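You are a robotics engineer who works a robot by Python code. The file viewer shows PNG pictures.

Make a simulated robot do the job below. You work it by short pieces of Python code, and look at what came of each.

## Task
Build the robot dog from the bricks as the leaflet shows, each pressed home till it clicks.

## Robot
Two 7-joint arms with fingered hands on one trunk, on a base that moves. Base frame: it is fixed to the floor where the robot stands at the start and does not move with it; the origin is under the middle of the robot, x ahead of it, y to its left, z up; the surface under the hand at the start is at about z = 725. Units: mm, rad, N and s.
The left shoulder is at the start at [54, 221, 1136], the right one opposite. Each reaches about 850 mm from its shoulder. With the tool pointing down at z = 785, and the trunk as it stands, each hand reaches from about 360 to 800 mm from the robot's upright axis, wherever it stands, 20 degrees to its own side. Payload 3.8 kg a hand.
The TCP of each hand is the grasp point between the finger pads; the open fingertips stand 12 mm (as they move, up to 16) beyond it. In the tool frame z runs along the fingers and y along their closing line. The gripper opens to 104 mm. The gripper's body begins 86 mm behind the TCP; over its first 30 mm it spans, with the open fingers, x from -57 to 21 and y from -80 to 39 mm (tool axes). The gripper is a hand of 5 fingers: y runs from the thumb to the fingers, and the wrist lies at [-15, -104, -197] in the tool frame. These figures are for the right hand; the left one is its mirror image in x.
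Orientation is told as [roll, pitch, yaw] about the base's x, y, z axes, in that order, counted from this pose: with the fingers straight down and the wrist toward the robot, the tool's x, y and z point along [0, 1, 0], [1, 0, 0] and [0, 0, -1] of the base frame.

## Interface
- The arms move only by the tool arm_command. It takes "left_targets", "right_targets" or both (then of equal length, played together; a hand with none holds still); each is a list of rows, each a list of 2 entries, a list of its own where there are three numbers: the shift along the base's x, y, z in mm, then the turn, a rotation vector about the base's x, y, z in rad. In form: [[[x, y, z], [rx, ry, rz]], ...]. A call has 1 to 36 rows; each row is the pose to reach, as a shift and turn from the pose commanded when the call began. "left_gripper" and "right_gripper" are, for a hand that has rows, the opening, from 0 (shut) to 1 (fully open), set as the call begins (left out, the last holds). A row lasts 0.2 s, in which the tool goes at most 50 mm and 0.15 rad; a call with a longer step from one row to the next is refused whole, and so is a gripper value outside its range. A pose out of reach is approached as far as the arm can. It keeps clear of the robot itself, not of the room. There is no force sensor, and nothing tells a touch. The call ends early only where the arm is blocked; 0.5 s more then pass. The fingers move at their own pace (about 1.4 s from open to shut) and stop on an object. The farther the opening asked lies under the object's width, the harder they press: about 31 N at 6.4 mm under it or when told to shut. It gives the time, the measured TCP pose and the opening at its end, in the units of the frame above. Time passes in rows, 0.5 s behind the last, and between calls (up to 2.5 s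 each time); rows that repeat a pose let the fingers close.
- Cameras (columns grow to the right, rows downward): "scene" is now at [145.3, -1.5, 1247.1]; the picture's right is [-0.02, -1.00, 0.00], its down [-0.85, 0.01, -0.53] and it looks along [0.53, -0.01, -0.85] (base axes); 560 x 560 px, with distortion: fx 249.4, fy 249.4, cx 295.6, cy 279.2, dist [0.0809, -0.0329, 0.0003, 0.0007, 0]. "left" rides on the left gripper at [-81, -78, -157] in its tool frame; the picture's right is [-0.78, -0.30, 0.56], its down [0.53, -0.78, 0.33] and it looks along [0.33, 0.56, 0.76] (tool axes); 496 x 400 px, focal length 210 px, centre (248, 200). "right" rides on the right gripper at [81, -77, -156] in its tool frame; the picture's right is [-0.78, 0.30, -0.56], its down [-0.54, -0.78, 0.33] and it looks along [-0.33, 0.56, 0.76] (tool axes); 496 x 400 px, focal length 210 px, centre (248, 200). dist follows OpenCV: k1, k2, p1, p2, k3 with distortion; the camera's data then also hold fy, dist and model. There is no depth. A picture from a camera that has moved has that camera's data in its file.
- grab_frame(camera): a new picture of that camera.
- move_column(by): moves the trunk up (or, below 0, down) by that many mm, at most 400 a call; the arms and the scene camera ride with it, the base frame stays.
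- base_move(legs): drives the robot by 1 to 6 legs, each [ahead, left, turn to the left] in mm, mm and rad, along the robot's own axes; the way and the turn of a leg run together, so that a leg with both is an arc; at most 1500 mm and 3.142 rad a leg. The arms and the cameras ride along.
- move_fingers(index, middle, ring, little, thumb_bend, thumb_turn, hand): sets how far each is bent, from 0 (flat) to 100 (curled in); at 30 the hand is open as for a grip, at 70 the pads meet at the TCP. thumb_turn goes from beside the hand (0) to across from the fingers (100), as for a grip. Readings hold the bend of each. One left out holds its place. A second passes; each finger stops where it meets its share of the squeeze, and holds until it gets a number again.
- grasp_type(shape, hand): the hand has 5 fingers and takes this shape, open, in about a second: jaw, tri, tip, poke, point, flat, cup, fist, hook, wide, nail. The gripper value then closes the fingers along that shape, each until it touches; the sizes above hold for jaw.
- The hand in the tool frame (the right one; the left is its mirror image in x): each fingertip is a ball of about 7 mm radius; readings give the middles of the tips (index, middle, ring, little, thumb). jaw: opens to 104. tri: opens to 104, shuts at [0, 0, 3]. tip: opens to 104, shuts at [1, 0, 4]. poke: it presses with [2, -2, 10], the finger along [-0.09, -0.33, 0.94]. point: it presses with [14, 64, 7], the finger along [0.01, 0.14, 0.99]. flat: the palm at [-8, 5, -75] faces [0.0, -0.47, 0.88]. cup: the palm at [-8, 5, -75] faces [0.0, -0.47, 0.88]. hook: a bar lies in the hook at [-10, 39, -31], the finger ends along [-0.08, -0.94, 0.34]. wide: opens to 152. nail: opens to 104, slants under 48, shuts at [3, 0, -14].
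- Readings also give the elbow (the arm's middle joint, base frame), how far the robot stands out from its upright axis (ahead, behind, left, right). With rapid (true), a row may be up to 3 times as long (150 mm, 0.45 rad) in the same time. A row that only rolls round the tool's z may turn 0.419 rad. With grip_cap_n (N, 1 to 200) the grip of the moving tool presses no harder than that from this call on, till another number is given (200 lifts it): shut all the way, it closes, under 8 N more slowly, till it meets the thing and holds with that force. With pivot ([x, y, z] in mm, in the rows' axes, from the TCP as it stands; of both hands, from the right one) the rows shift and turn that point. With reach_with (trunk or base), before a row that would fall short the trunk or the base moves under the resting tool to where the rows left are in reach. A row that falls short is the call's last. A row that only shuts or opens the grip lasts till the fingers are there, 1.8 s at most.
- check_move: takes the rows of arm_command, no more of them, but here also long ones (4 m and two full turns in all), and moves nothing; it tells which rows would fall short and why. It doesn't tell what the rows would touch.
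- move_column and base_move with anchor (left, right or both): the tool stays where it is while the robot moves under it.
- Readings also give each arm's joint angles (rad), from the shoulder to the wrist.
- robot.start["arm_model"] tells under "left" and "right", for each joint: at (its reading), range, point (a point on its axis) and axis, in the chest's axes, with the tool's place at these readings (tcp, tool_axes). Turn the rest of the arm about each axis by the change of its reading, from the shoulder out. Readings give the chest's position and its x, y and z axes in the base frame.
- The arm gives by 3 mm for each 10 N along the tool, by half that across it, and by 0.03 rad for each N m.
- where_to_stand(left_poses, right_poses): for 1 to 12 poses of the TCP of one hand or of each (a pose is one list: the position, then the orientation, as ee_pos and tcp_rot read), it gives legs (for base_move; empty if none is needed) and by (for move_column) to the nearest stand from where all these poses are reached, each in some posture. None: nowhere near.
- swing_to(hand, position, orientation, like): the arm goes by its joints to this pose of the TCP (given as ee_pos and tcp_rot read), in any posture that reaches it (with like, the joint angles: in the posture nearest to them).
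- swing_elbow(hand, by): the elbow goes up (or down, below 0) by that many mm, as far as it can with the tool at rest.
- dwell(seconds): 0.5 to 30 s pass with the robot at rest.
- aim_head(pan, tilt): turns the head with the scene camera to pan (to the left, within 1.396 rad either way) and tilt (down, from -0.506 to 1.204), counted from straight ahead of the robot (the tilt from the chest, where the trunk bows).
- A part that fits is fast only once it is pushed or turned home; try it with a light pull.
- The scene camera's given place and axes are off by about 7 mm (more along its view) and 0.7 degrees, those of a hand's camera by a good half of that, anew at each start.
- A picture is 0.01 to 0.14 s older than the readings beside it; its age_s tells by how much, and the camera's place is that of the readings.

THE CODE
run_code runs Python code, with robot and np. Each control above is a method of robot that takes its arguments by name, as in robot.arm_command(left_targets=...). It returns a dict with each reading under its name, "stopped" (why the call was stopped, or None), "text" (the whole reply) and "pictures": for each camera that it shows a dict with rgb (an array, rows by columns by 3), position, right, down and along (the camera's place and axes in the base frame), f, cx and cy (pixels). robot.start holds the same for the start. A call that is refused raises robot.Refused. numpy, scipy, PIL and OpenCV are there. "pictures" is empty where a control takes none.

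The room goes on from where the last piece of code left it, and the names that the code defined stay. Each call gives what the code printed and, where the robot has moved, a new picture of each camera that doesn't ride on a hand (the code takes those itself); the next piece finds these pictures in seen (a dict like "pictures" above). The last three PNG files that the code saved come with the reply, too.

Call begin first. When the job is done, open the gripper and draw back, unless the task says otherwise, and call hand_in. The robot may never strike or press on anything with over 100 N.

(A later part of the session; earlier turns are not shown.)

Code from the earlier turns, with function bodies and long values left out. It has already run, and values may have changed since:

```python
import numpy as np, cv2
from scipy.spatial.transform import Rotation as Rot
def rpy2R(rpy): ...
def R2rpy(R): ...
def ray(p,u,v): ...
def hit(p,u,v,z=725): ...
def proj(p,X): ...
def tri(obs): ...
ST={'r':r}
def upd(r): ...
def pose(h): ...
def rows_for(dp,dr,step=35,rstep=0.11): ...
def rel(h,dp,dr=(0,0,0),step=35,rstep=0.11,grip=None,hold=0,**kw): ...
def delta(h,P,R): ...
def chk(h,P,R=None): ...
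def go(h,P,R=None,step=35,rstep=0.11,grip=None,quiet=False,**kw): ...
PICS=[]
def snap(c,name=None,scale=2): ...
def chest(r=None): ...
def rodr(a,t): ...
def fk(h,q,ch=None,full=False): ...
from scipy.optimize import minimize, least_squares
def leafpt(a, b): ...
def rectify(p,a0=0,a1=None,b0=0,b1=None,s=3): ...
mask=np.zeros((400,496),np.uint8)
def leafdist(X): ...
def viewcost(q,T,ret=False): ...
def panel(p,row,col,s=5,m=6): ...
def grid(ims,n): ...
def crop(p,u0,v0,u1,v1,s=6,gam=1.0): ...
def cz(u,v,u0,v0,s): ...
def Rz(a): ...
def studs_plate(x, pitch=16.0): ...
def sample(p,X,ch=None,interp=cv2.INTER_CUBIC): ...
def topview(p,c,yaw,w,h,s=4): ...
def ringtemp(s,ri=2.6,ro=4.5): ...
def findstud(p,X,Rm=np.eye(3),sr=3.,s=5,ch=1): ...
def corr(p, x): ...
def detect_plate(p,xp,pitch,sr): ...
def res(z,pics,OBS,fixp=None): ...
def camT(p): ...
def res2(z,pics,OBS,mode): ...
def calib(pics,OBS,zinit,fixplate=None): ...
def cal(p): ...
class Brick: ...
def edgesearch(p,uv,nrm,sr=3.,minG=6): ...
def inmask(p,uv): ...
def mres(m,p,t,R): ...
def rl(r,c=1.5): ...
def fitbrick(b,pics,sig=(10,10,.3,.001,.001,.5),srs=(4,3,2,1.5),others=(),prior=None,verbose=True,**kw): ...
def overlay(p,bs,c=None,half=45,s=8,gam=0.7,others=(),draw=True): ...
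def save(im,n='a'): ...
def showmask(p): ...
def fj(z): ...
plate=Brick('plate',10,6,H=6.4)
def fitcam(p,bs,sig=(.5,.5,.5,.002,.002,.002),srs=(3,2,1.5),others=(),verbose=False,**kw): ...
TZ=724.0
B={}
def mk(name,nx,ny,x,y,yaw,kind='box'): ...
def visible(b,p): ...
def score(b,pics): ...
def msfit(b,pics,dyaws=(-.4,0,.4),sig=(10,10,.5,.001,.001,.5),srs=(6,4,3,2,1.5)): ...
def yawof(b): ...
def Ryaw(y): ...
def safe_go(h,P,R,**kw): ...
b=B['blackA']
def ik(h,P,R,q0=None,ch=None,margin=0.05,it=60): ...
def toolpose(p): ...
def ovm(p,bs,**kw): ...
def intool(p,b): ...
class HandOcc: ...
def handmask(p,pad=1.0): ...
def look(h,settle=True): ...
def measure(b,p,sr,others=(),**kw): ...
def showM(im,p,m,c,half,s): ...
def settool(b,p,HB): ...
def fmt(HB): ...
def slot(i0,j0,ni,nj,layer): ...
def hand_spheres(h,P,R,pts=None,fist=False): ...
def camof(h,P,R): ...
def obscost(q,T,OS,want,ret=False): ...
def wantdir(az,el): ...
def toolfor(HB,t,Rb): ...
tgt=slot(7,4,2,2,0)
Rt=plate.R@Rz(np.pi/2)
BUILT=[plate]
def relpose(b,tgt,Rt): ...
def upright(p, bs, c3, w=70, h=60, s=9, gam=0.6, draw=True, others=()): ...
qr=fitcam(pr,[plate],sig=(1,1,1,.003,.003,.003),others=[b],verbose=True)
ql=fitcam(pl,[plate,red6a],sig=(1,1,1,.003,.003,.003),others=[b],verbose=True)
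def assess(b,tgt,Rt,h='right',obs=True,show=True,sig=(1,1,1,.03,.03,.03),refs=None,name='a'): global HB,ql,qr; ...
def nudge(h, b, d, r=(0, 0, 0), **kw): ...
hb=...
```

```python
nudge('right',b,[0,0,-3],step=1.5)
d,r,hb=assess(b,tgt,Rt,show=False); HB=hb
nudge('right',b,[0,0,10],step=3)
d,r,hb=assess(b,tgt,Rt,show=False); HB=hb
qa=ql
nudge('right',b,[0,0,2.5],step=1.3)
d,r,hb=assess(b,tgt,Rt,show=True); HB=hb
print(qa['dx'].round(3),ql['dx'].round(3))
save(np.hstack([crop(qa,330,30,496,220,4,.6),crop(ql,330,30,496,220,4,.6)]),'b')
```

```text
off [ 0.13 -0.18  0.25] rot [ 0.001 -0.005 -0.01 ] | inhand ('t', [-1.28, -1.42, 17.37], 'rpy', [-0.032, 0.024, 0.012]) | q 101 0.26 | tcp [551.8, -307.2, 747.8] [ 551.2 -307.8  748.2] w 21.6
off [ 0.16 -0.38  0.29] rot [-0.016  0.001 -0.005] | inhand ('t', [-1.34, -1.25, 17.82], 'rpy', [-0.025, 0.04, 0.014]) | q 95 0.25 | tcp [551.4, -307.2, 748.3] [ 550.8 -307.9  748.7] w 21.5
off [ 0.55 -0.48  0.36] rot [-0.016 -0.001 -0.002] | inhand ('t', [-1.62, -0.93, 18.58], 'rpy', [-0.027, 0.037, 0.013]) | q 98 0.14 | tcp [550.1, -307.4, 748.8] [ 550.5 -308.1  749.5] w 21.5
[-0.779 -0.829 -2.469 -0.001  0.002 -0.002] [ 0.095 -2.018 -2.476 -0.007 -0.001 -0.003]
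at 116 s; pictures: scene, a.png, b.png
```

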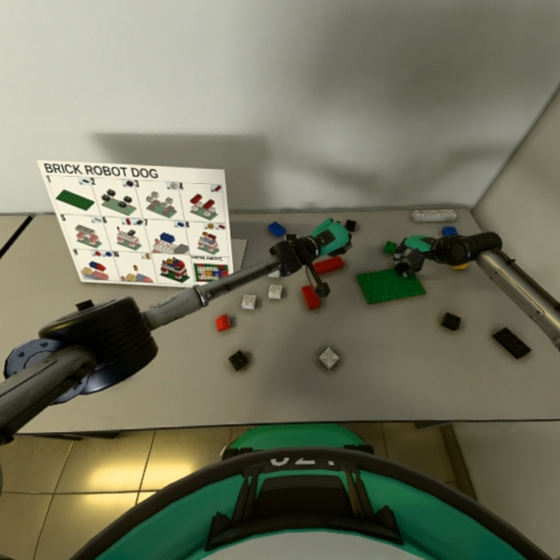

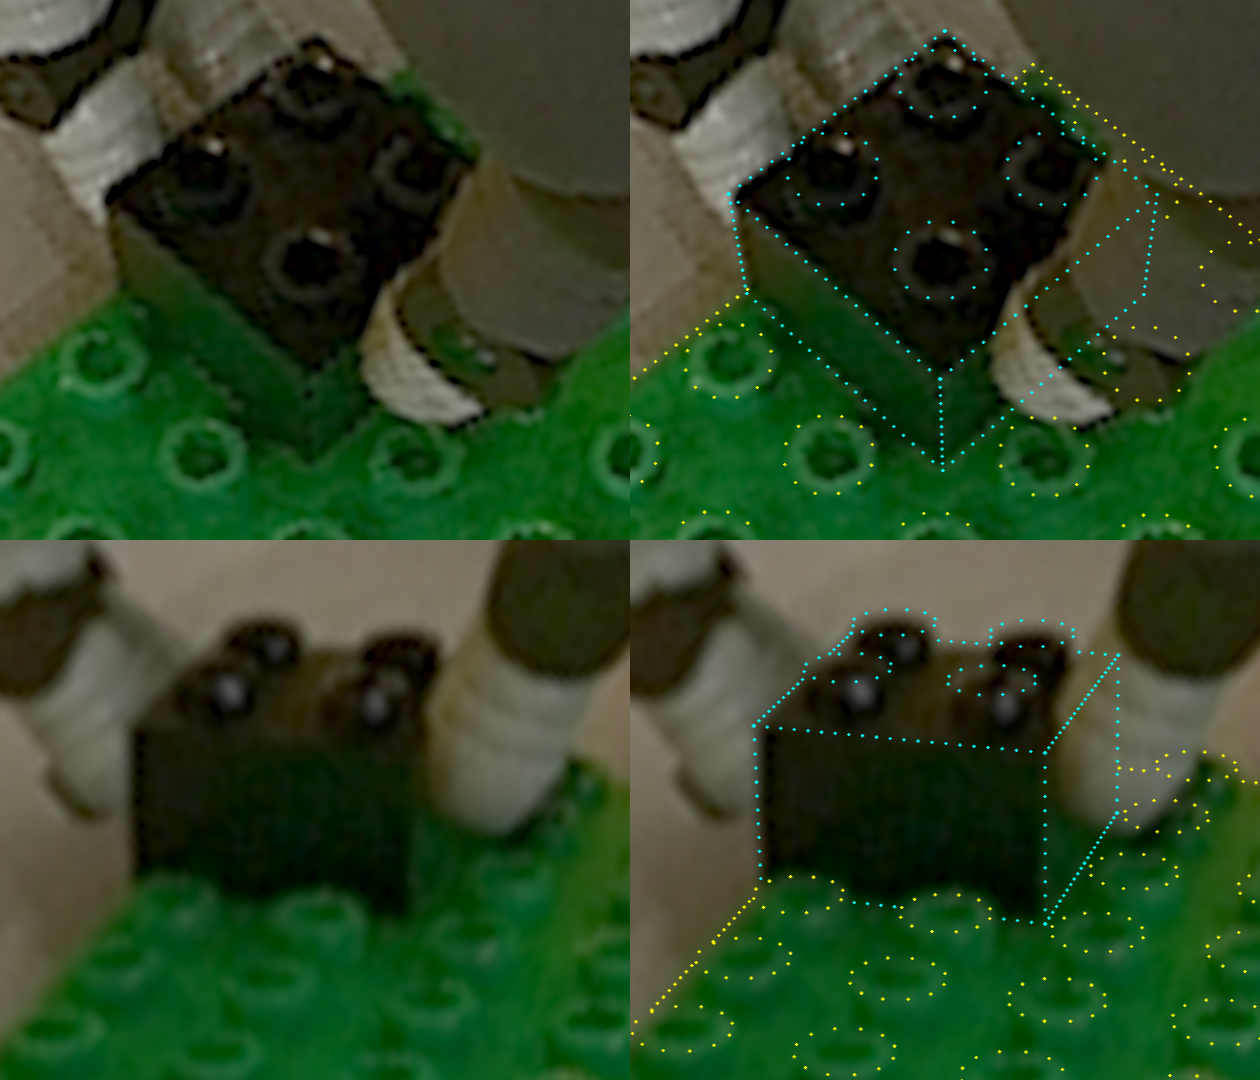

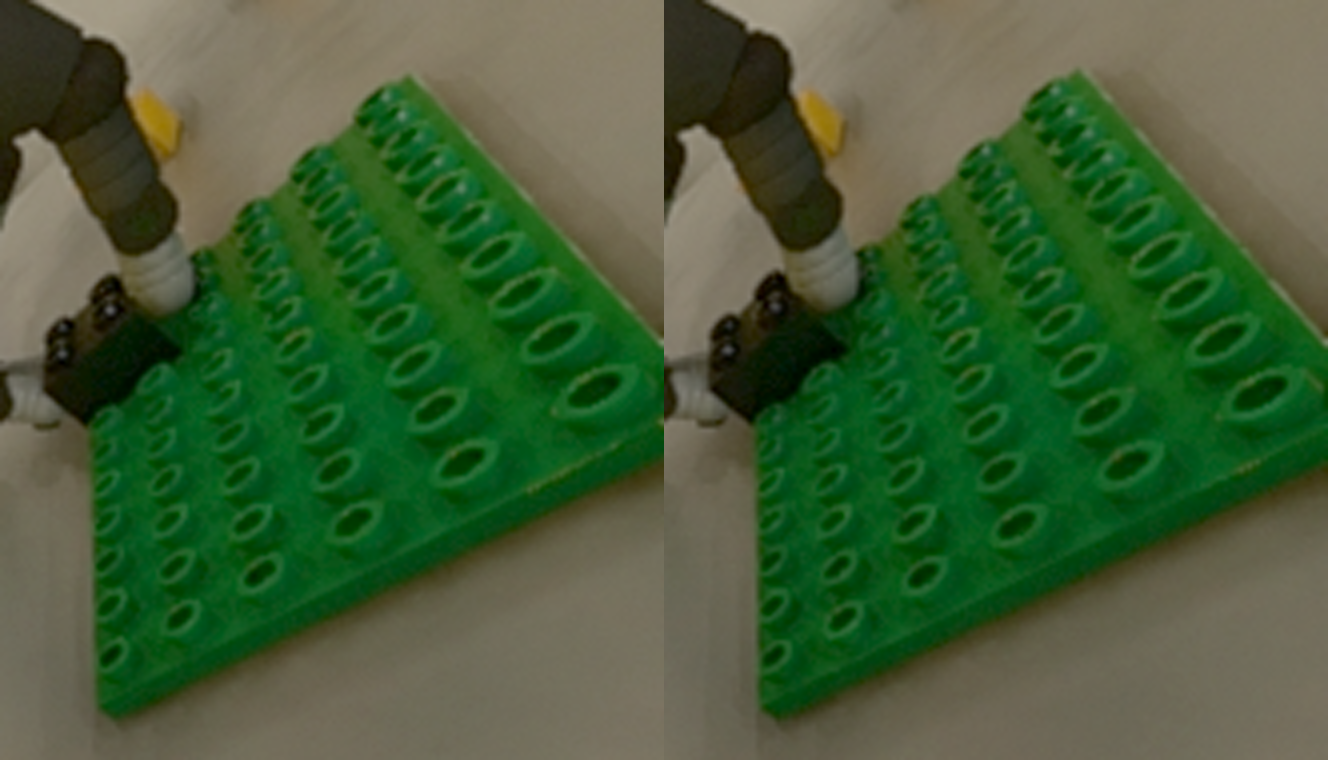

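```python
nudge('right',b,[0,0,-1.5],step=1.5)
rel('right',[0,0,0],grip=0.42,hold=3)
rel('right',[0,0,45],step=10)
LOC={}
def addbuilt(b,i0,j0,ni,nj,layer,rot):
    LOC[b.name]=(np.array([(i0+(ni-1)/2-4.5)*16,(j0+(nj-1)/2-2.5)*16,plate.H+19.2*layer]),Rz(rot))
    if b not in BUILT: BUILT.append(b)
    setplate(plate.t,plate.R)
def setplate(t,R):
    plate.t=t;plate.R=R
    for o in BUILT[1:]: o.t=plate.W(LOC[o.name][0]); o.R=R@LOC[o.name][1]
def fitplate(ps,others=(),srs=(4,3,2),verbose=True,sigp=(5,5,.05),refs=None):
    # joint: planar plate pose + per-camera corrections
    t0,Rp=plate.t.copy(),plate.R.copy(); n=len(ps); x=np.zeros(3+6*n); sig=np.r_[sigp,[.8,.8,.8,.0025,.0025,.0025]*n]
    refs=refs or BUILT
    for sr in srs:
        qs=[corr(p,x[3+6*k:9+6*k]) for k,p in enumerate(ps)]
        Ms=[]
        for q in qs:
            mm=[]
            for o in refs:
                m=measure(o,q,sr,BUILT+list(others)); m['L']=(o.W(m['L'])-plate.t)@plate.R; mm.append(m)
            Ms.append({k:np.concatenate([m[k] for m in mm]) for k in mm[0]})
        def f(x):
            t=t0+[x[0],x[1],0];R=Rz(x[2])@Rp
            return np.concatenate([rl(mres(m,corr(p,x[3+6*k:9+6*k]),t,R),max(1.2,sr*.8)) for k,(m,p) in enumerate(zip(Ms,ps))]+[x/sig])
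        o_=least_squares(f,x,x_scale=np.r_[1,1,.01,[1,1,1,.005,.005,.005]*n],max_nfev=10); x=o_.x
        setplate(t0+[x[0],x[1],0],Rz(x[2])@Rp)
    qs=[corr(p,x[3+6*k:9+6*k]) for k,p in enumerate(ps)]
    for q,m in zip(qs,Ms):
        rr=mres(m,q,plate.t,plate.R)/m['w']; q['q']=(len(rr),round(float(np.median(abs(rr))),2) if len(rr) else 9)
    if verbose: print('plate',plate.t.round(1),round(yawof(plate),4),'moved',x[:3].round(3),[q['q'] for q in qs])
    return qs
addbuilt(b,7,4,2,2,0,np.pi/2)
def lookobs(pr=None,o='left'):
    pl=look(o,False)
    if o=='left': pl['mask']=mask
    if pr is not None: pl['hand']=pr['hand']
    return pl
def verify(b,h='right',obs=True,name='a'):
    pr=look(h); ps=[pr]+([lookobs(pr)] if obs else [])
    qs=fitplate(ps,refs=[o for o in BUILT if o is not b])
    tg,Rg=b.t.copy(),b.R.copy()
    fitbrick(b,qs,sig=(1,1,2,.03,.03,.03),srs=(3,2,1.5),others=BUILT,verbose=False); d,r=relpose(b,tg,Rg); print(b.name,'seat off',d.round(2),r.round(3),b.q)
    b.t,b.R=tg,Rg
    w=max(70,max(b.nx,b.ny)*16+30)
    save(grid([upright(q,[b]+[o for o in BUILT if o is not b],b.t+[0,0,5],w=w,h=w*6/7,s=630/w,draw=d_) for q in qs for d_ in (False,True)],2),name)
    return qs
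qs=verify(b)
```

```text
plate [ 510.1 -267.8  724.1] -1.3908 moved [ 0.087 -0.279 -0.009] [(400, 0.27), (324, 0.21)]
blackA seat off [ 0.49  0.04 -0.19] [-0.007  0.008  0.006] (139, np.float64(0.18285249631442554))
at 120 s; pictures: scene, a.png
```

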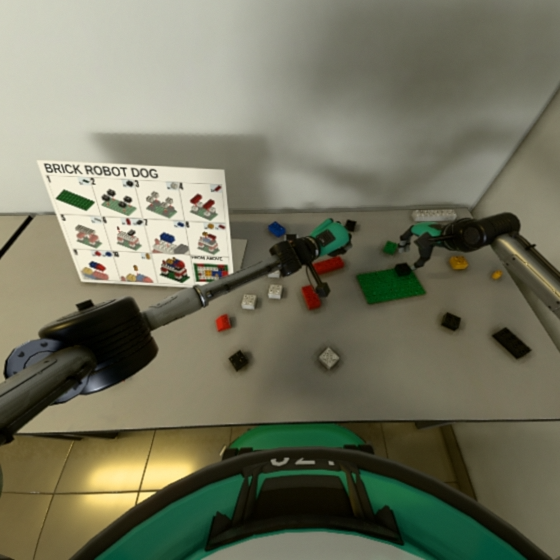

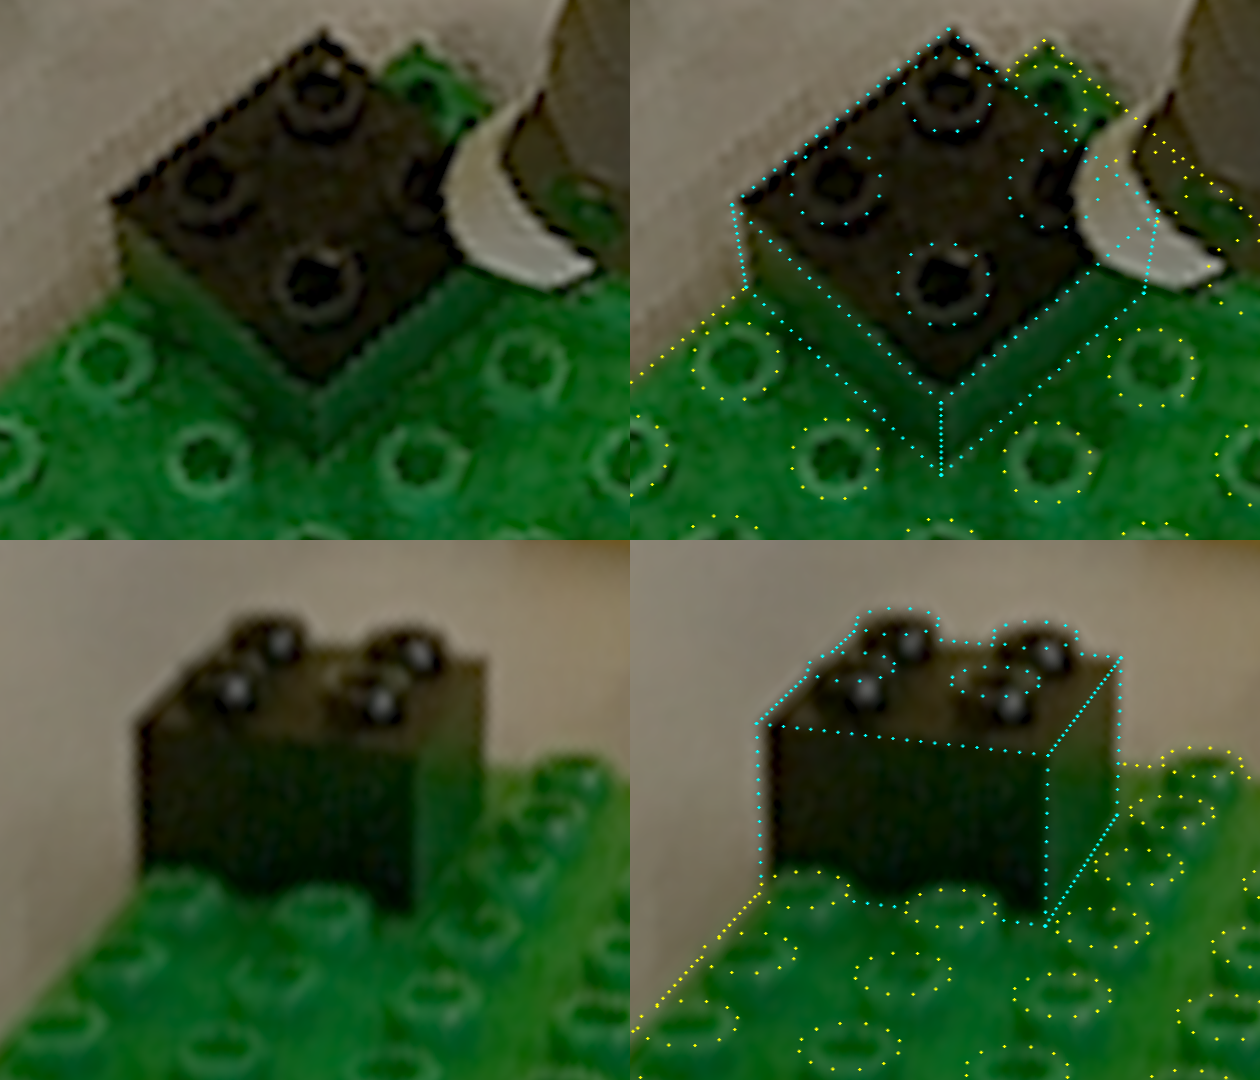

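```python
def pick(h,b,yaw,gw=32,dz=18,op=0.55,hover=58,off=(0,0),fit=True,lift=60,close=0.0,**kw):
    global HB
    def target(yaw):
        if b.kind!='round':
            k=np.round((yaw-yawof(b))/(np.pi/2)); yaw=yawof(b)+k*np.pi/2
        R=Ryaw(yaw); return np.r_[b.t[:2],TZ]+R@np.array([off[0],off[1],0.]),R
    P,R=target(yaw)
    safe_go(h,P+[0,0,hover],R,grip=op,quiet=True)
    p=look(h); b.t[2]=TZ; b.R=Rz(yawof(b))
    if fit: msfit(b,[p],dyaws=(0,),sig=(5,5,.2,.001,.001,.3),srs=(5,3,2,1.5))
    im0=ovm(p,[b],half=55,s=5)
    P,R=target(yaw)
    safe_go(h,P+[0,0,dz+14],R,step=15,quiet=True)
    p=look(h); b.t[2]=TZ; fitbrick(b,[p],sig=(3,3,.2,.001,.001,.1),srs=(3,2,1.5),verbose=False)
    P,R=target(yaw); Pc,Rc=toolpose(p)
    rel(h,P+[0,0,dz]-Pc,Rot.from_matrix(R@Rc.T).as_rotvec(),step=7)
    p=look(h); b.t[2]=TZ; fitbrick(b,[p],sig=(3,3,.2,.001,.001,.1),srs=(3,2,1.5),verbose=False); HB=intool(p,b); print('before',fmt(HB))
    im1=ovm(p,[b],half=55,s=5)
    r=rel(h,[0,0,0],grip=close,hold=6,**kw); print('closed',r[h+'_width'],r[h+'_fingertips'])
    rel(h,[0,0,16],step=8); rel(h,[0,0,lift-16],step=20)
    p=look(h); settool(b,p,HB); inhand(b,p)
    save(grid([im0,im1,ovm(p,[b],half=55,s=5,draw=False),ovm(p,[b],half=55,s=5)],2))
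def inhand(b,p):
    global HB
    P,R=toolpose(p); z0=HB[0][2]
    fitbrick(b,[p],sig=(3,3,.3,.05,.05,.1),srs=(4,3,2,1.5),verbose=False); HB=intool(p,b); print('held',fmt(HB),b.q,ST['r'][p['cam']+'_width'])
b=B['blackB']
safe_go('right',[470,-350,830],Ryaw(-0.2),grip=0.55)
pick('right',b,-0.558)
```

```text
right at [468.8, -348.3, 830.8] [0.004, -0.008, -0.203] err [ 1.2 -1.7 -0.8] [-0.002  0.009  0.003] w 56.1
blackB 1 [ 391.  -382.9  723.9] 1.01 score 162 117 0.14
before ('t', [-0.15, -1.17, 16.91], 'rpy', [0.003, -0.002, 1.578])
closed 18.8 [[9.6, 16.1, 4.1], [-7.7, 18.3, 4.2], [-25.2, -5.9, -63.9], [-35.9, -7.1, -68.8], [-2.3, -23.7, 2.7]]
held ('t', [0.97, -2.16, 17.11], 'rpy', [0.045, -0.024, 1.733]) (82, np.float64(0.2156134331797147)) 18.2
at 131 s; pictures: scene, a.png
```

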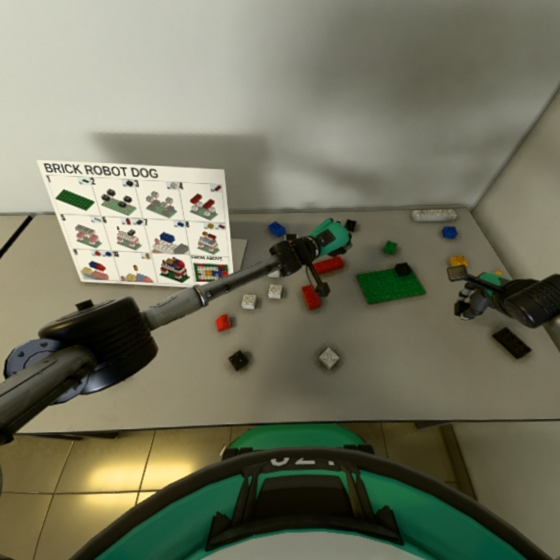

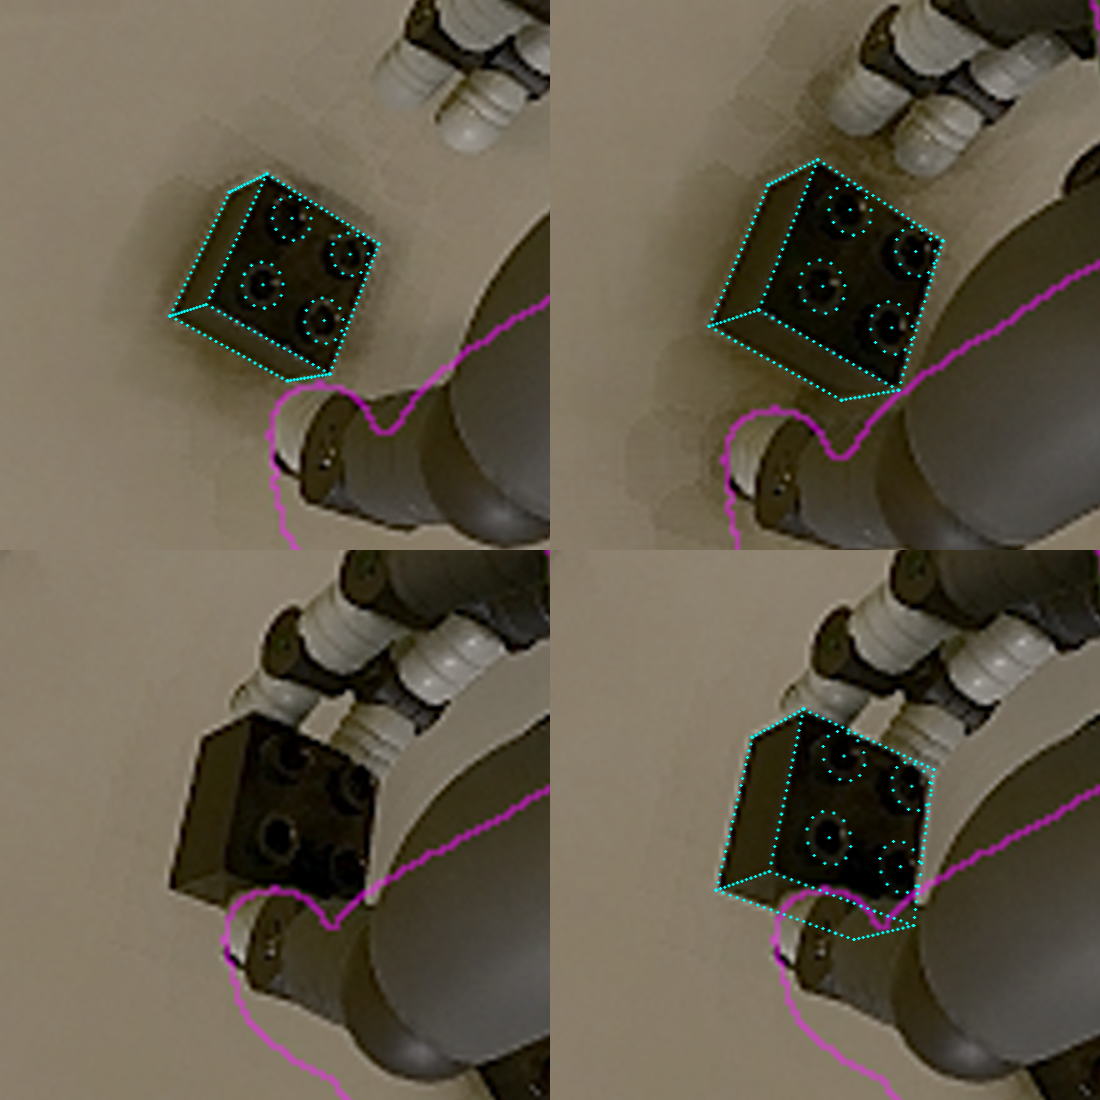

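```python
CUR={}
def tg():
    c=CUR; return slot(c['i0'],c['j0'],c['ni'],c['nj'],c['layer']), plate.R@Rz(c['rot'])
def assess(show=False,sig=None,name='a',fp=True):
    global HB,qr,ql
    b,h,obs=CUR['b'],CUR['h'],CUR['obs']
    pr=look(h); settool(b,pr,HB); ps=[pr]
    if obs: ps.append(lookobs(pr,'left' if h=='right' else 'right'))
    qs=fitplate(ps,others=[b],verbose=False,srs=(3,2,1.5),sigp=(2,2,.02),refs=CUR.get('refs')); qr=qs[0]; ql=qs[-1]
    settool(b,qr,HB)
    if sig is None: sig=(1.5,1.5,1,.04,.04,.06) if obs else (1.5,1.5,.25,.03,.03,.06)
    if b.kind=='round': sig=tuple(sig[:5])+(1e-3,)
    fitbrick(b,qs,sig=sig,srs=(3,2,1.5),others=BUILT,verbose=False)
    d,r=relpose(b,*tg()); HB=intool(qr,b)
    if b.kind=='round':
        a=plate.R.T@b.R[:,2]; r=np.array([-a[1],a[0],0])
    print('off',d.round(2),'rot',r.round(3),'| hand',HB[0].round(1),'| q',b.q[0],round(b.q[1],2),[q['q'] for q in qs],'| z',ST['r'][h+'_ee_pos'][2],toolpose(qr)[0][2].round(1),'w',ST['r'][h+'_width'],'pl',plate.t[:2].round(1),round(yawof(plate),3))
    if show:
        w=max(70,max(b.nx,b.ny)*16+30)
        save(grid([upright(q,[b]+BUILT,b.t+[0,0,5],w=w,h=w*6/7,s=630/w,draw=d_) for q in qs for d_ in (False,True)],2),name)
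    return d,r
def settarget(h,b,i0,j0,ni,nj,layer,handyaw,obs=True,rots=None):
    CUR.clear(); CUR.update(h=h,b=b,i0=i0,j0=j0,ni=ni,nj=nj,layer=layer,obs=obs)
    if rots is None:
        rots=[k*np.pi/2 for k in range(4) if ((b.nx,b.ny) if k%2==0 else (b.ny,b.nx))==(ni,nj)]
        if b.kind=='round': rots=np.arange(0,2*np.pi,0.01)
    def dy(rot): 
        y=R2rpy(plate.R@Rz(rot)@HB[1].T)[2]-handyaw; return abs((y+np.pi)%(2*np.pi)-np.pi)
    CUR['rot']=min(rots,key=dy)
    t,Rt=tg(); P,R=toolfor(HB,t,Rt); print('seat tool pose',P.round(1),R2rpy(R).round(3))
def above(dz,**kw):
    t,Rt=tg(); P,R=toolfor(HB,t+[0,0,dz],Rt); return safe_go(CUR['h'],P,R,quiet=True,**kw)
def align(zs=(7.5,6.5,6.5,6.5,6.5),tol=0.45,show=True):
    b,h=CUR['b'],CUR['h']; L=max(b.nx,b.ny)*8
    d,r=assess()
    for n,z in enumerate(zs):
        if n>0 and np.hypot(*d[:2])<tol and abs(r[2])*L<0.4 and abs(r[:2]).max()*L<0.5 and abs(d[2]-z)<1.2: break
        g=1 if n==0 else 0.8
        nudge(h,b,[-g*d[0],-g*d[1],z-d[2]],-r*np.array([.7,.7,g]))
        d,r=assess()
    CUR['d']=d; CUR['r']=r; CUR['z0']=toolpose(qr)[0][2]; CUR['cmd']=0.
    if show:
        w=max(70,max(b.nx,b.ny)*16+30)
        save(grid([upright(q,[b]+BUILT,b.t+[0,0,5],w=w,h=w*6/7,s=630/w,draw=d_) for q in ([qr,ql] if CUR['obs'] else [qr]) for d_ in (False,True)],2))
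def push(dz,show=False,dxy=(0,0),r=(0,0,0),step=1.5):
    nudge(CUR['h'],CUR['b'],[dxy[0],dxy[1],-dz],r,step=step); CUR['cmd']+=dz
    d,r=assess(show); CUR['d']=d; CUR['defl']=CUR['cmd']-(CUR['z0']-toolpose(qr)[0][2]); print('   force ~',round(CUR['defl']/0.3,1),'N'); return d,r
def release(op=0.42,up=45,ver=True):
    b,h=CUR['b'],CUR['h']
    nudge(h,b,[0,0,max(0,CUR['defl']-1.5)],step=3)
    rel(h,[0,0,0],grip=op,hold=3)
    rel(h,[0,0,15],step=6); rel(h,[0,0,up-15],step=15)
    addbuilt(b,*[CUR[k] for k in('i0','j0','ni','nj','layer','rot')])
    if ver: return verify(b,h,CUR['obs'])
settarget('right',b,7,0,2,2,0,0.19)
above(60); above(14,step=12)
align()
```

```text
seat tool pose [ 488.6 -321.4  747.7] [-0.016 -0.048  0.018]
off [ 2.89  0.3  16.06] rot [0.004 0.034 0.002] | hand [-1.4 -1.4 16.8] | q 105 0.51 [(371, 0.21), (363, 0.23)] | z 761.9 763.5 w 20.0 pl [ 510.  -267.6] -1.392
off [3.11 0.74 6.72] rot [ 0.04  -0.026 -0.011] | hand [-4.2  0.5 18.3] | q 150 0.45 [(348, 0.2), (339, 0.23)] | z 753.6 755.3 w 20.3 pl [ 510.  -267.2] -1.392
off [-4.84 -3.51  7.  ] rot [ 0.009  0.054 -0.041] | hand [-2.2 -0.2 17.8] | q 49 0.58 [(204, 0.3), (352, 0.2)] | z 755.4 755.3 w 13.4 pl [ 513.1 -266.7] -1.37
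off [ 0.8  -0.35  7.8 ] rot [0.01  0.033 0.05 ] | hand [-2.   0.3 18.1] | q 47 0.49 [(123, 0.54), (111, 0.73)] | z 753.8 756.3 w 12.0 pl [ 513.7 -267.2] -1.376
off [-1.94  0.15  6.37] rot [-0.055  0.002  0.026] | hand [-0.9 -0.7 16.9] | q 80 0.37 [(151, 0.64), (128, 0.54)] | z 753.2 753.7 w 10.5 pl [ 513.2 -266.7] -1.388
off [-4.74  0.11  6.23] rot [-0.064  0.044  0.043] | hand [ 2.1 -1.2 15.6] | q 83 0.32 [(133, 0.64), (126, 0.53)] | z 752.9 752.6 w 10.4 pl [ 512.6 -266.5] -1.39
at 141 s; pictures: scene, a.png
```

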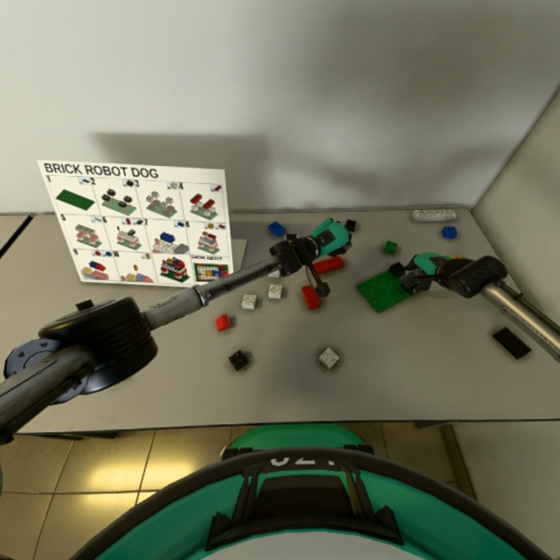

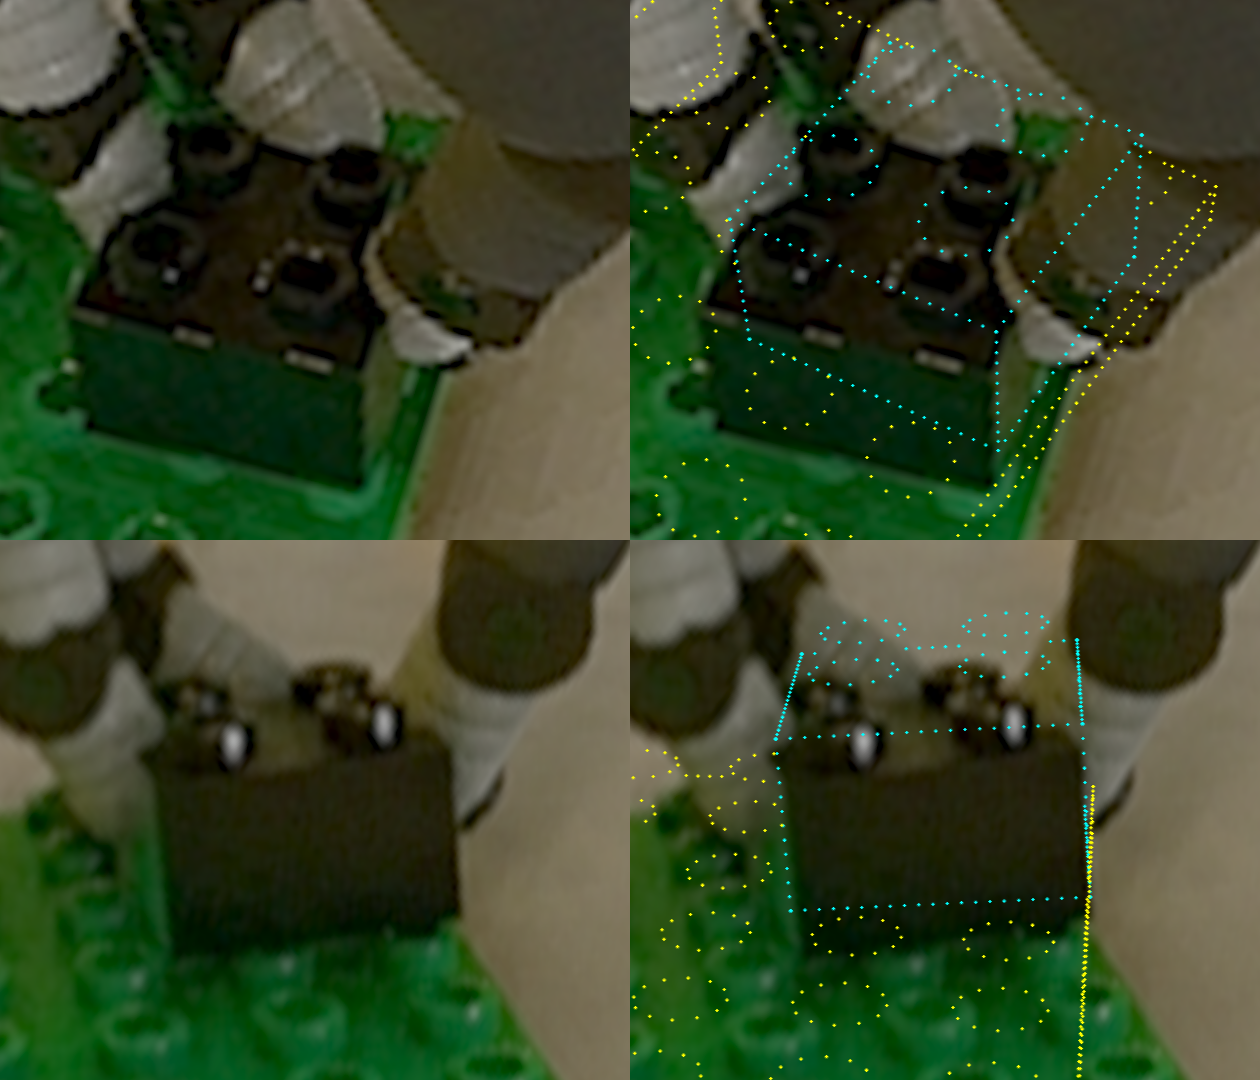

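```python
ps=[p for p in PICS if p['cam']=='right'][-8:]
for p in ps: print(p['id'],p['st']['clock'],p['st']['right_width'],p['st']['right_fingertips'],p['st']['right_bend'])
save(grid([crop(p,195,180,305,290,3.5,0.6) for p in ps],4))
save(cv2.resize(np.hstack([PICS[-1]['rgb'],PICS[-2]['rgb']]),None,fx=1.7,fy=1.7,interpolation=cv2.INTER_CUBIC)*1.3,'b')
```

```text
74 125.8 56.1 [[9.3, 35.1, 3.4], [-9.1, 35.3, 3.6], [-25.1, -6.3, -56.9], [-35.6, -7.9, -62.3], [0.4, -36.7, 3.3]] [48.0, 48.0, 95.0, 96.0, 50.0, 100.0]
75 130.6 18.2 [[13.6, 15.9, 3.9], [-8.9, 17.2, 4.4], [-25.5, -4.2, -65.7], [-37.3, -5.6, -71.3], [-2.5, -21.9, 2.8]] [62.0, 62.0, 100.0, 100.0, 58.0, 100.0]
76 134.1 20.0 [[2.7, 17.2, 3.5], [-8.9, 17.1, 2.6], [-25.5, -4.2, -65.7], [-37.3, -5.6, -71.3], [-6.2, -21.5, 2.4]] [62.0, 63.0, 100.0, 100.0, 58.0, 100.0]
78 135.6 20.3 [[2.7, 17.2, 3.5], [-8.6, 15.3, 3.2], [-25.5, -4.2, -65.7], [-37.3, -5.6, -71.3], [-4.9, -21.8, 2.4]] [62.0, 64.0, 100.0, 100.0, 58.0, 100.0]
80 136.8 13.4 [[9.6, 17.8, 5.3], [-9.8, 5.3, 1.4], [-25.5, -4.2, -65.7], [-36.7, -4.9, -71.3], [6.1, -15.6, 1.9]] [60.0, 71.0, 100.0, 100.0, 63.0, 99.0]
82 138.3 12.0 [[7.7, 16.8, 4.6], [-9.8, 6.2, 1.9], [-25.5, -4.2, -65.7], [-36.7, -4.9, -71.3], [4.7, -17.3, 3.0]] [61.0, 71.0, 100.0, 100.0, 62.0, 99.0]
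84 139.6 10.5 [[11.1, 16.0, 4.5], [-9.3, 7.7, 2.0], [-25.5, -4.2, -65.7], [-36.7, -4.9, -71.3], [-1.1, -16.3, 1.8]] [62.0, 70.0, 100.0, 100.0, 62.0, 100.0]
86 140.8 10.4 [[11.1, 16.0, 4.5], [-9.3, 7.7, 2.0], [-25.5, -4.2, -65.7], [-36.7, -4.9, -71.3], [-1.1, -16.3, 1.8]] [62.0, 70.0, 100.0, 100.0, 62.0, 100.0]
at 141 s; pictures: a.png, b.png
```

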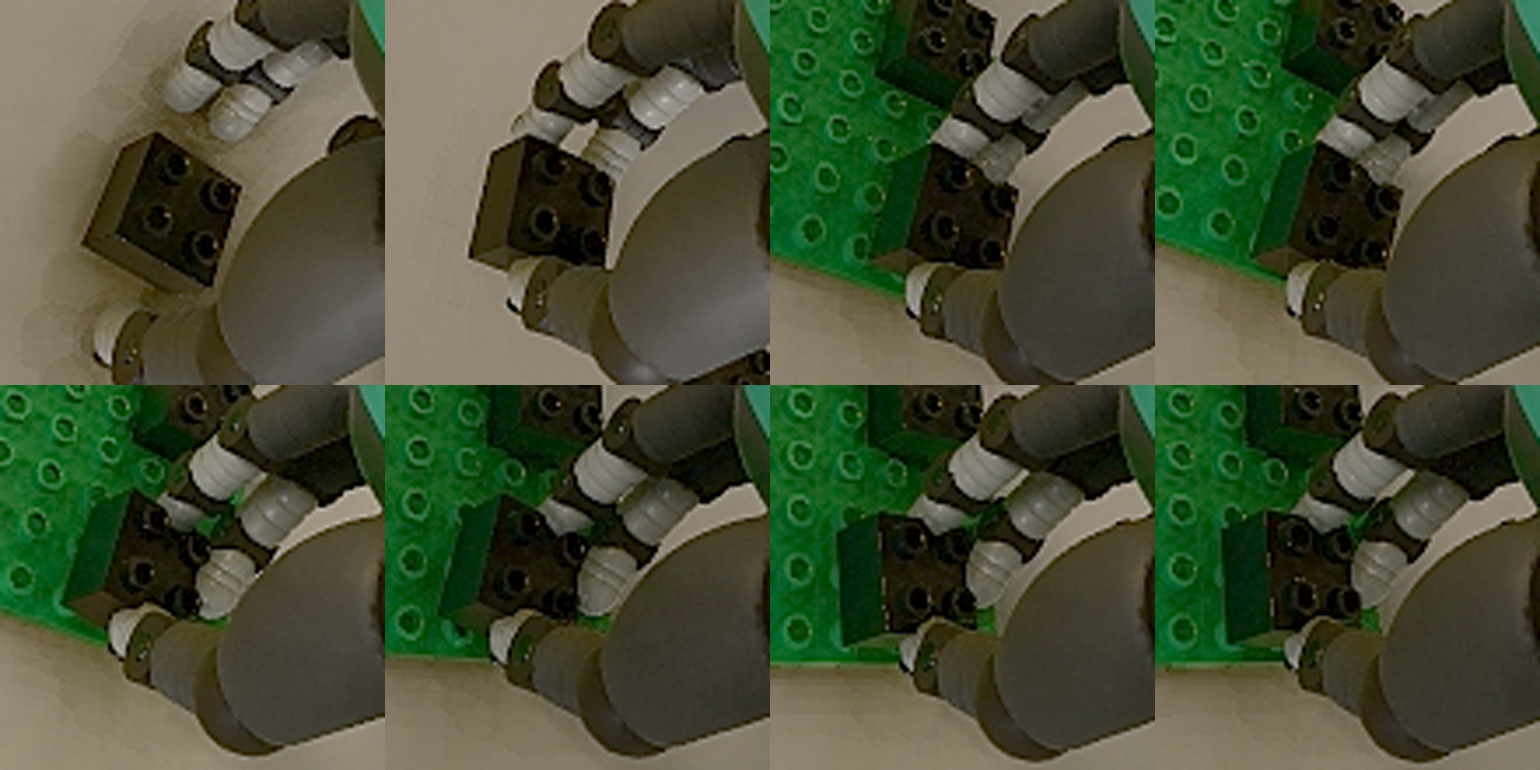

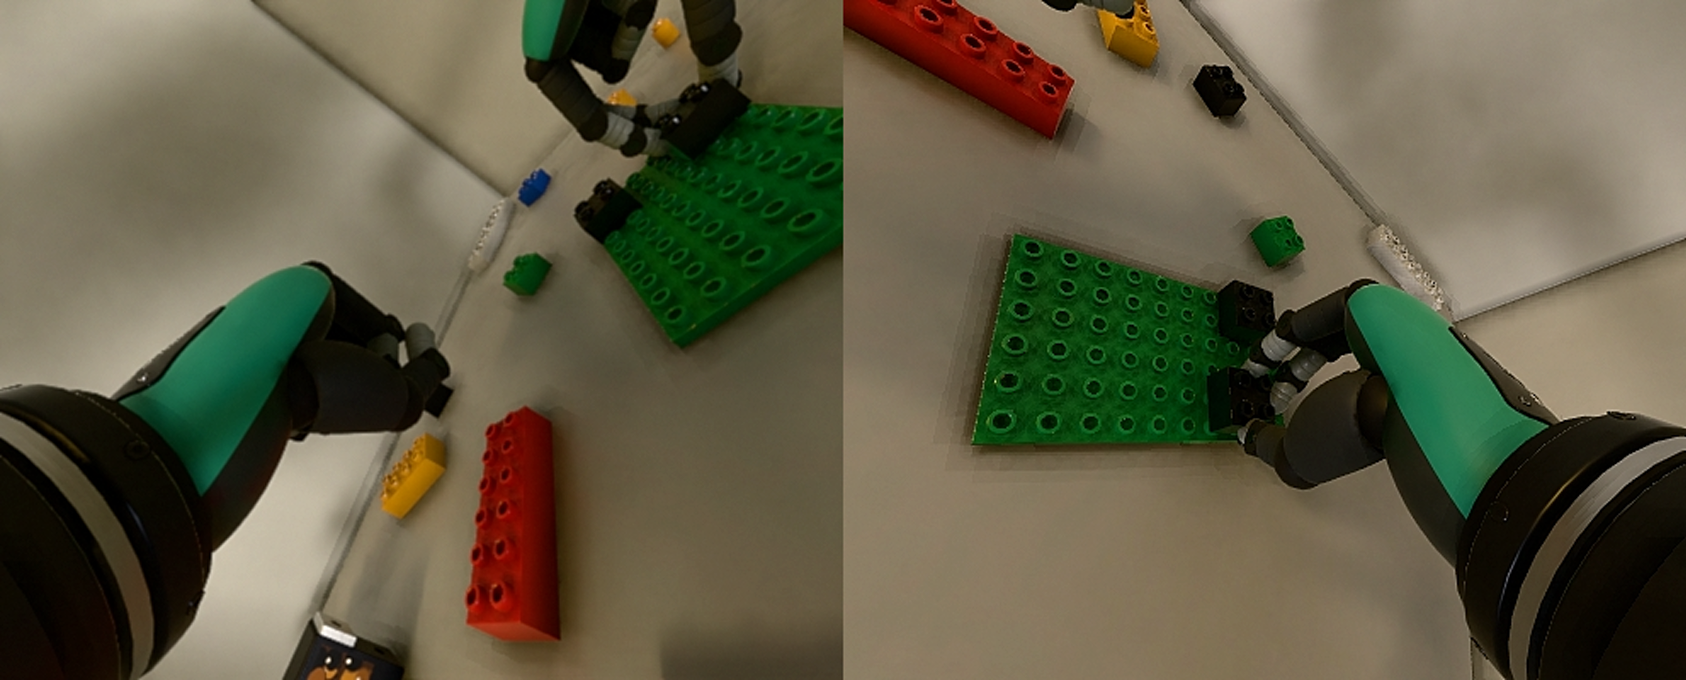

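```python
pr=look('right'); pl=lookobs(pr)
A=hit(pr,77.6,261,TZ+6.4);Bq=hit(pr,100,138,TZ+6.4); dj=(Bq-A)/np.linalg.norm(Bq-A); print(np.linalg.norm(Bq-A))
yw=np.arctan2(dj[1],dj[0])-np.pi/2; c=(A+Bq)/2+Rz(yw)@[80,0,0]; setplate(np.r_[c[:2],plate.t[2]],Rz(yw))
qs=fitplate([pr,pl],others=[b],srs=(6,4,3,2))
st=[(160,245),(310,275),(215,150),(350,175)]
# brick from its stud tops in the last upright view
best=None
t0,Rb0=b.t.copy(),b.R.copy()
for k in range(25):
    b.t=t0+np.random.randn(3)*2+[-2,3,0]; b.R=Rot.from_rotvec(plate.R@np.array([0,0.2,0])+np.random.randn(3)*0.12).as_matrix()@plate.R
    fitbrick(b,qs,sig=(5,5,5,.3,.3,.3),srs=(5,3,2),others=BUILT,verbose=False); s=score(b,qs)
    if best is None or s>best[0]: best=(s,b.t.copy(),b.R.copy())
_,b.t,b.R=best; print(best[0],plate.R.T@(b.t-slot(7,0,2,2,0)),Rot.from_matrix(plate.R.T@b.R).as_rotvec())
save(grid([upright(q,[b]+BUILT,b.t+[0,0,5],w=90,h=70,s=7,draw=d_) for q in qs for d_ in (False,True)],2))
```

```text
95.11401652187398
plate [ 499.7 -264.7  724.1] -1.1019 moved [ 0.327 -0.79  -0.014] [(395, 0.36), (276, 0.23)]
114.2821017824327 [-12.83387078   3.51375519   4.25656254] [-0.05637126  0.12300468  0.00984036]
at 141 s; pictures: scene, a.png
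```

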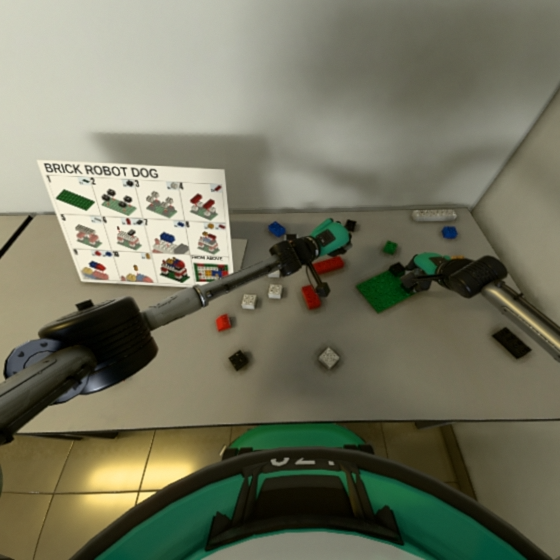

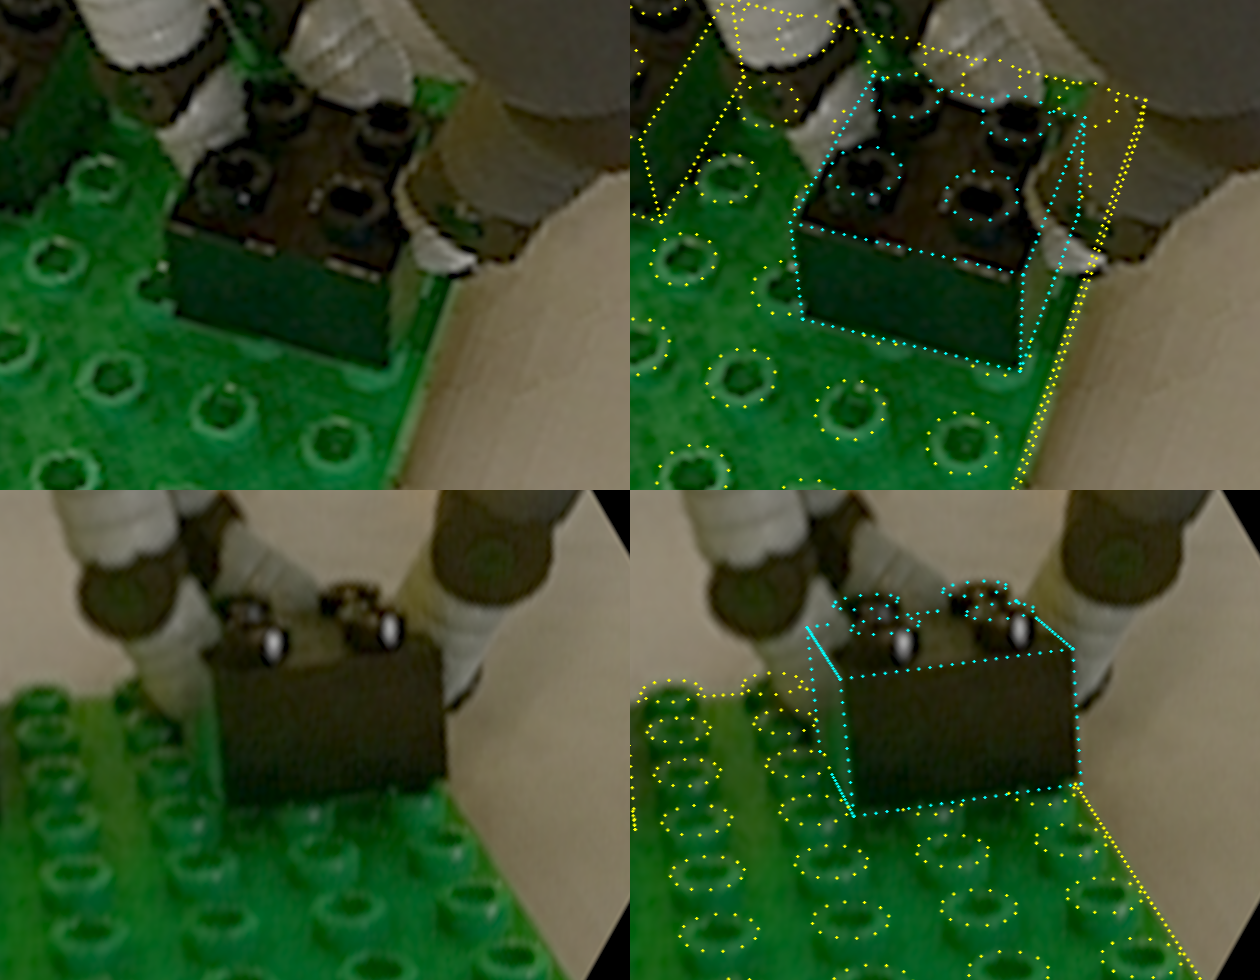

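```python
rel('right',[0,0,0],grip=0.42,hold=5)
print(ST['r']['right_fingertips'])
rel('right',[0,0,15],step=5); rel('right',[0,0,25],step=12)
pr=look('right'); pl=lookobs(pr)
qs=fitplate([pr,pl],others=[b],srs=(6,4,3,2))
def randfit(b,qs,n=20,st=2,sr=0.12,R0_=None,sig=(5,5,5,.3,.3,.3)):
    best=None; t0=b.t.copy(); R0_=b.R.copy() if R0_ is None else R0_
    for k in range(n):
        b.t=t0+np.random.randn(3)*st*(k>0); b.R=Rot.from_rotvec(np.random.randn(3)*sr*(k>0)).as_matrix()@R0_
        fitbrick(b,qs,sig=sig,srs=(5,3,2),others=BUILT,verbose=False); s=score(b,qs)
        if best is None or s>best[0]: best=(s,b.t.copy(),b.R.copy())
    _,b.t,b.R=best; return best[0]
print(randfit(b,qs),plate.R.T@(b.t-slot(7,0,2,2,0)),Rot.from_matrix(plate.R.T@b.R).as_rotvec())
save(grid([upright(q,[b]+BUILT,b.t+[0,0,5],w=90,h=70,s=7,draw=d_) for q in qs for d_ in (False,True)],2))
```

```text
[[8.9, 29.3, 3.3], [-8.2, 29.2, 4.3], [-25.0, -7.2, -54.9], [-35.6, -7.7, -62.6], [-0.1, -29.6, 2.5]]
plate [ 500.  -265.   724.1] -1.1041 moved [ 0.325 -0.339 -0.002] [(471, 0.29), (271, 0.23)]
187.55888874160837 [-12.07651323   2.90887919   3.62972646] [-0.04824439  0.00054787 -0.12084718]
at 146 s; pictures: scene, a.png
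```

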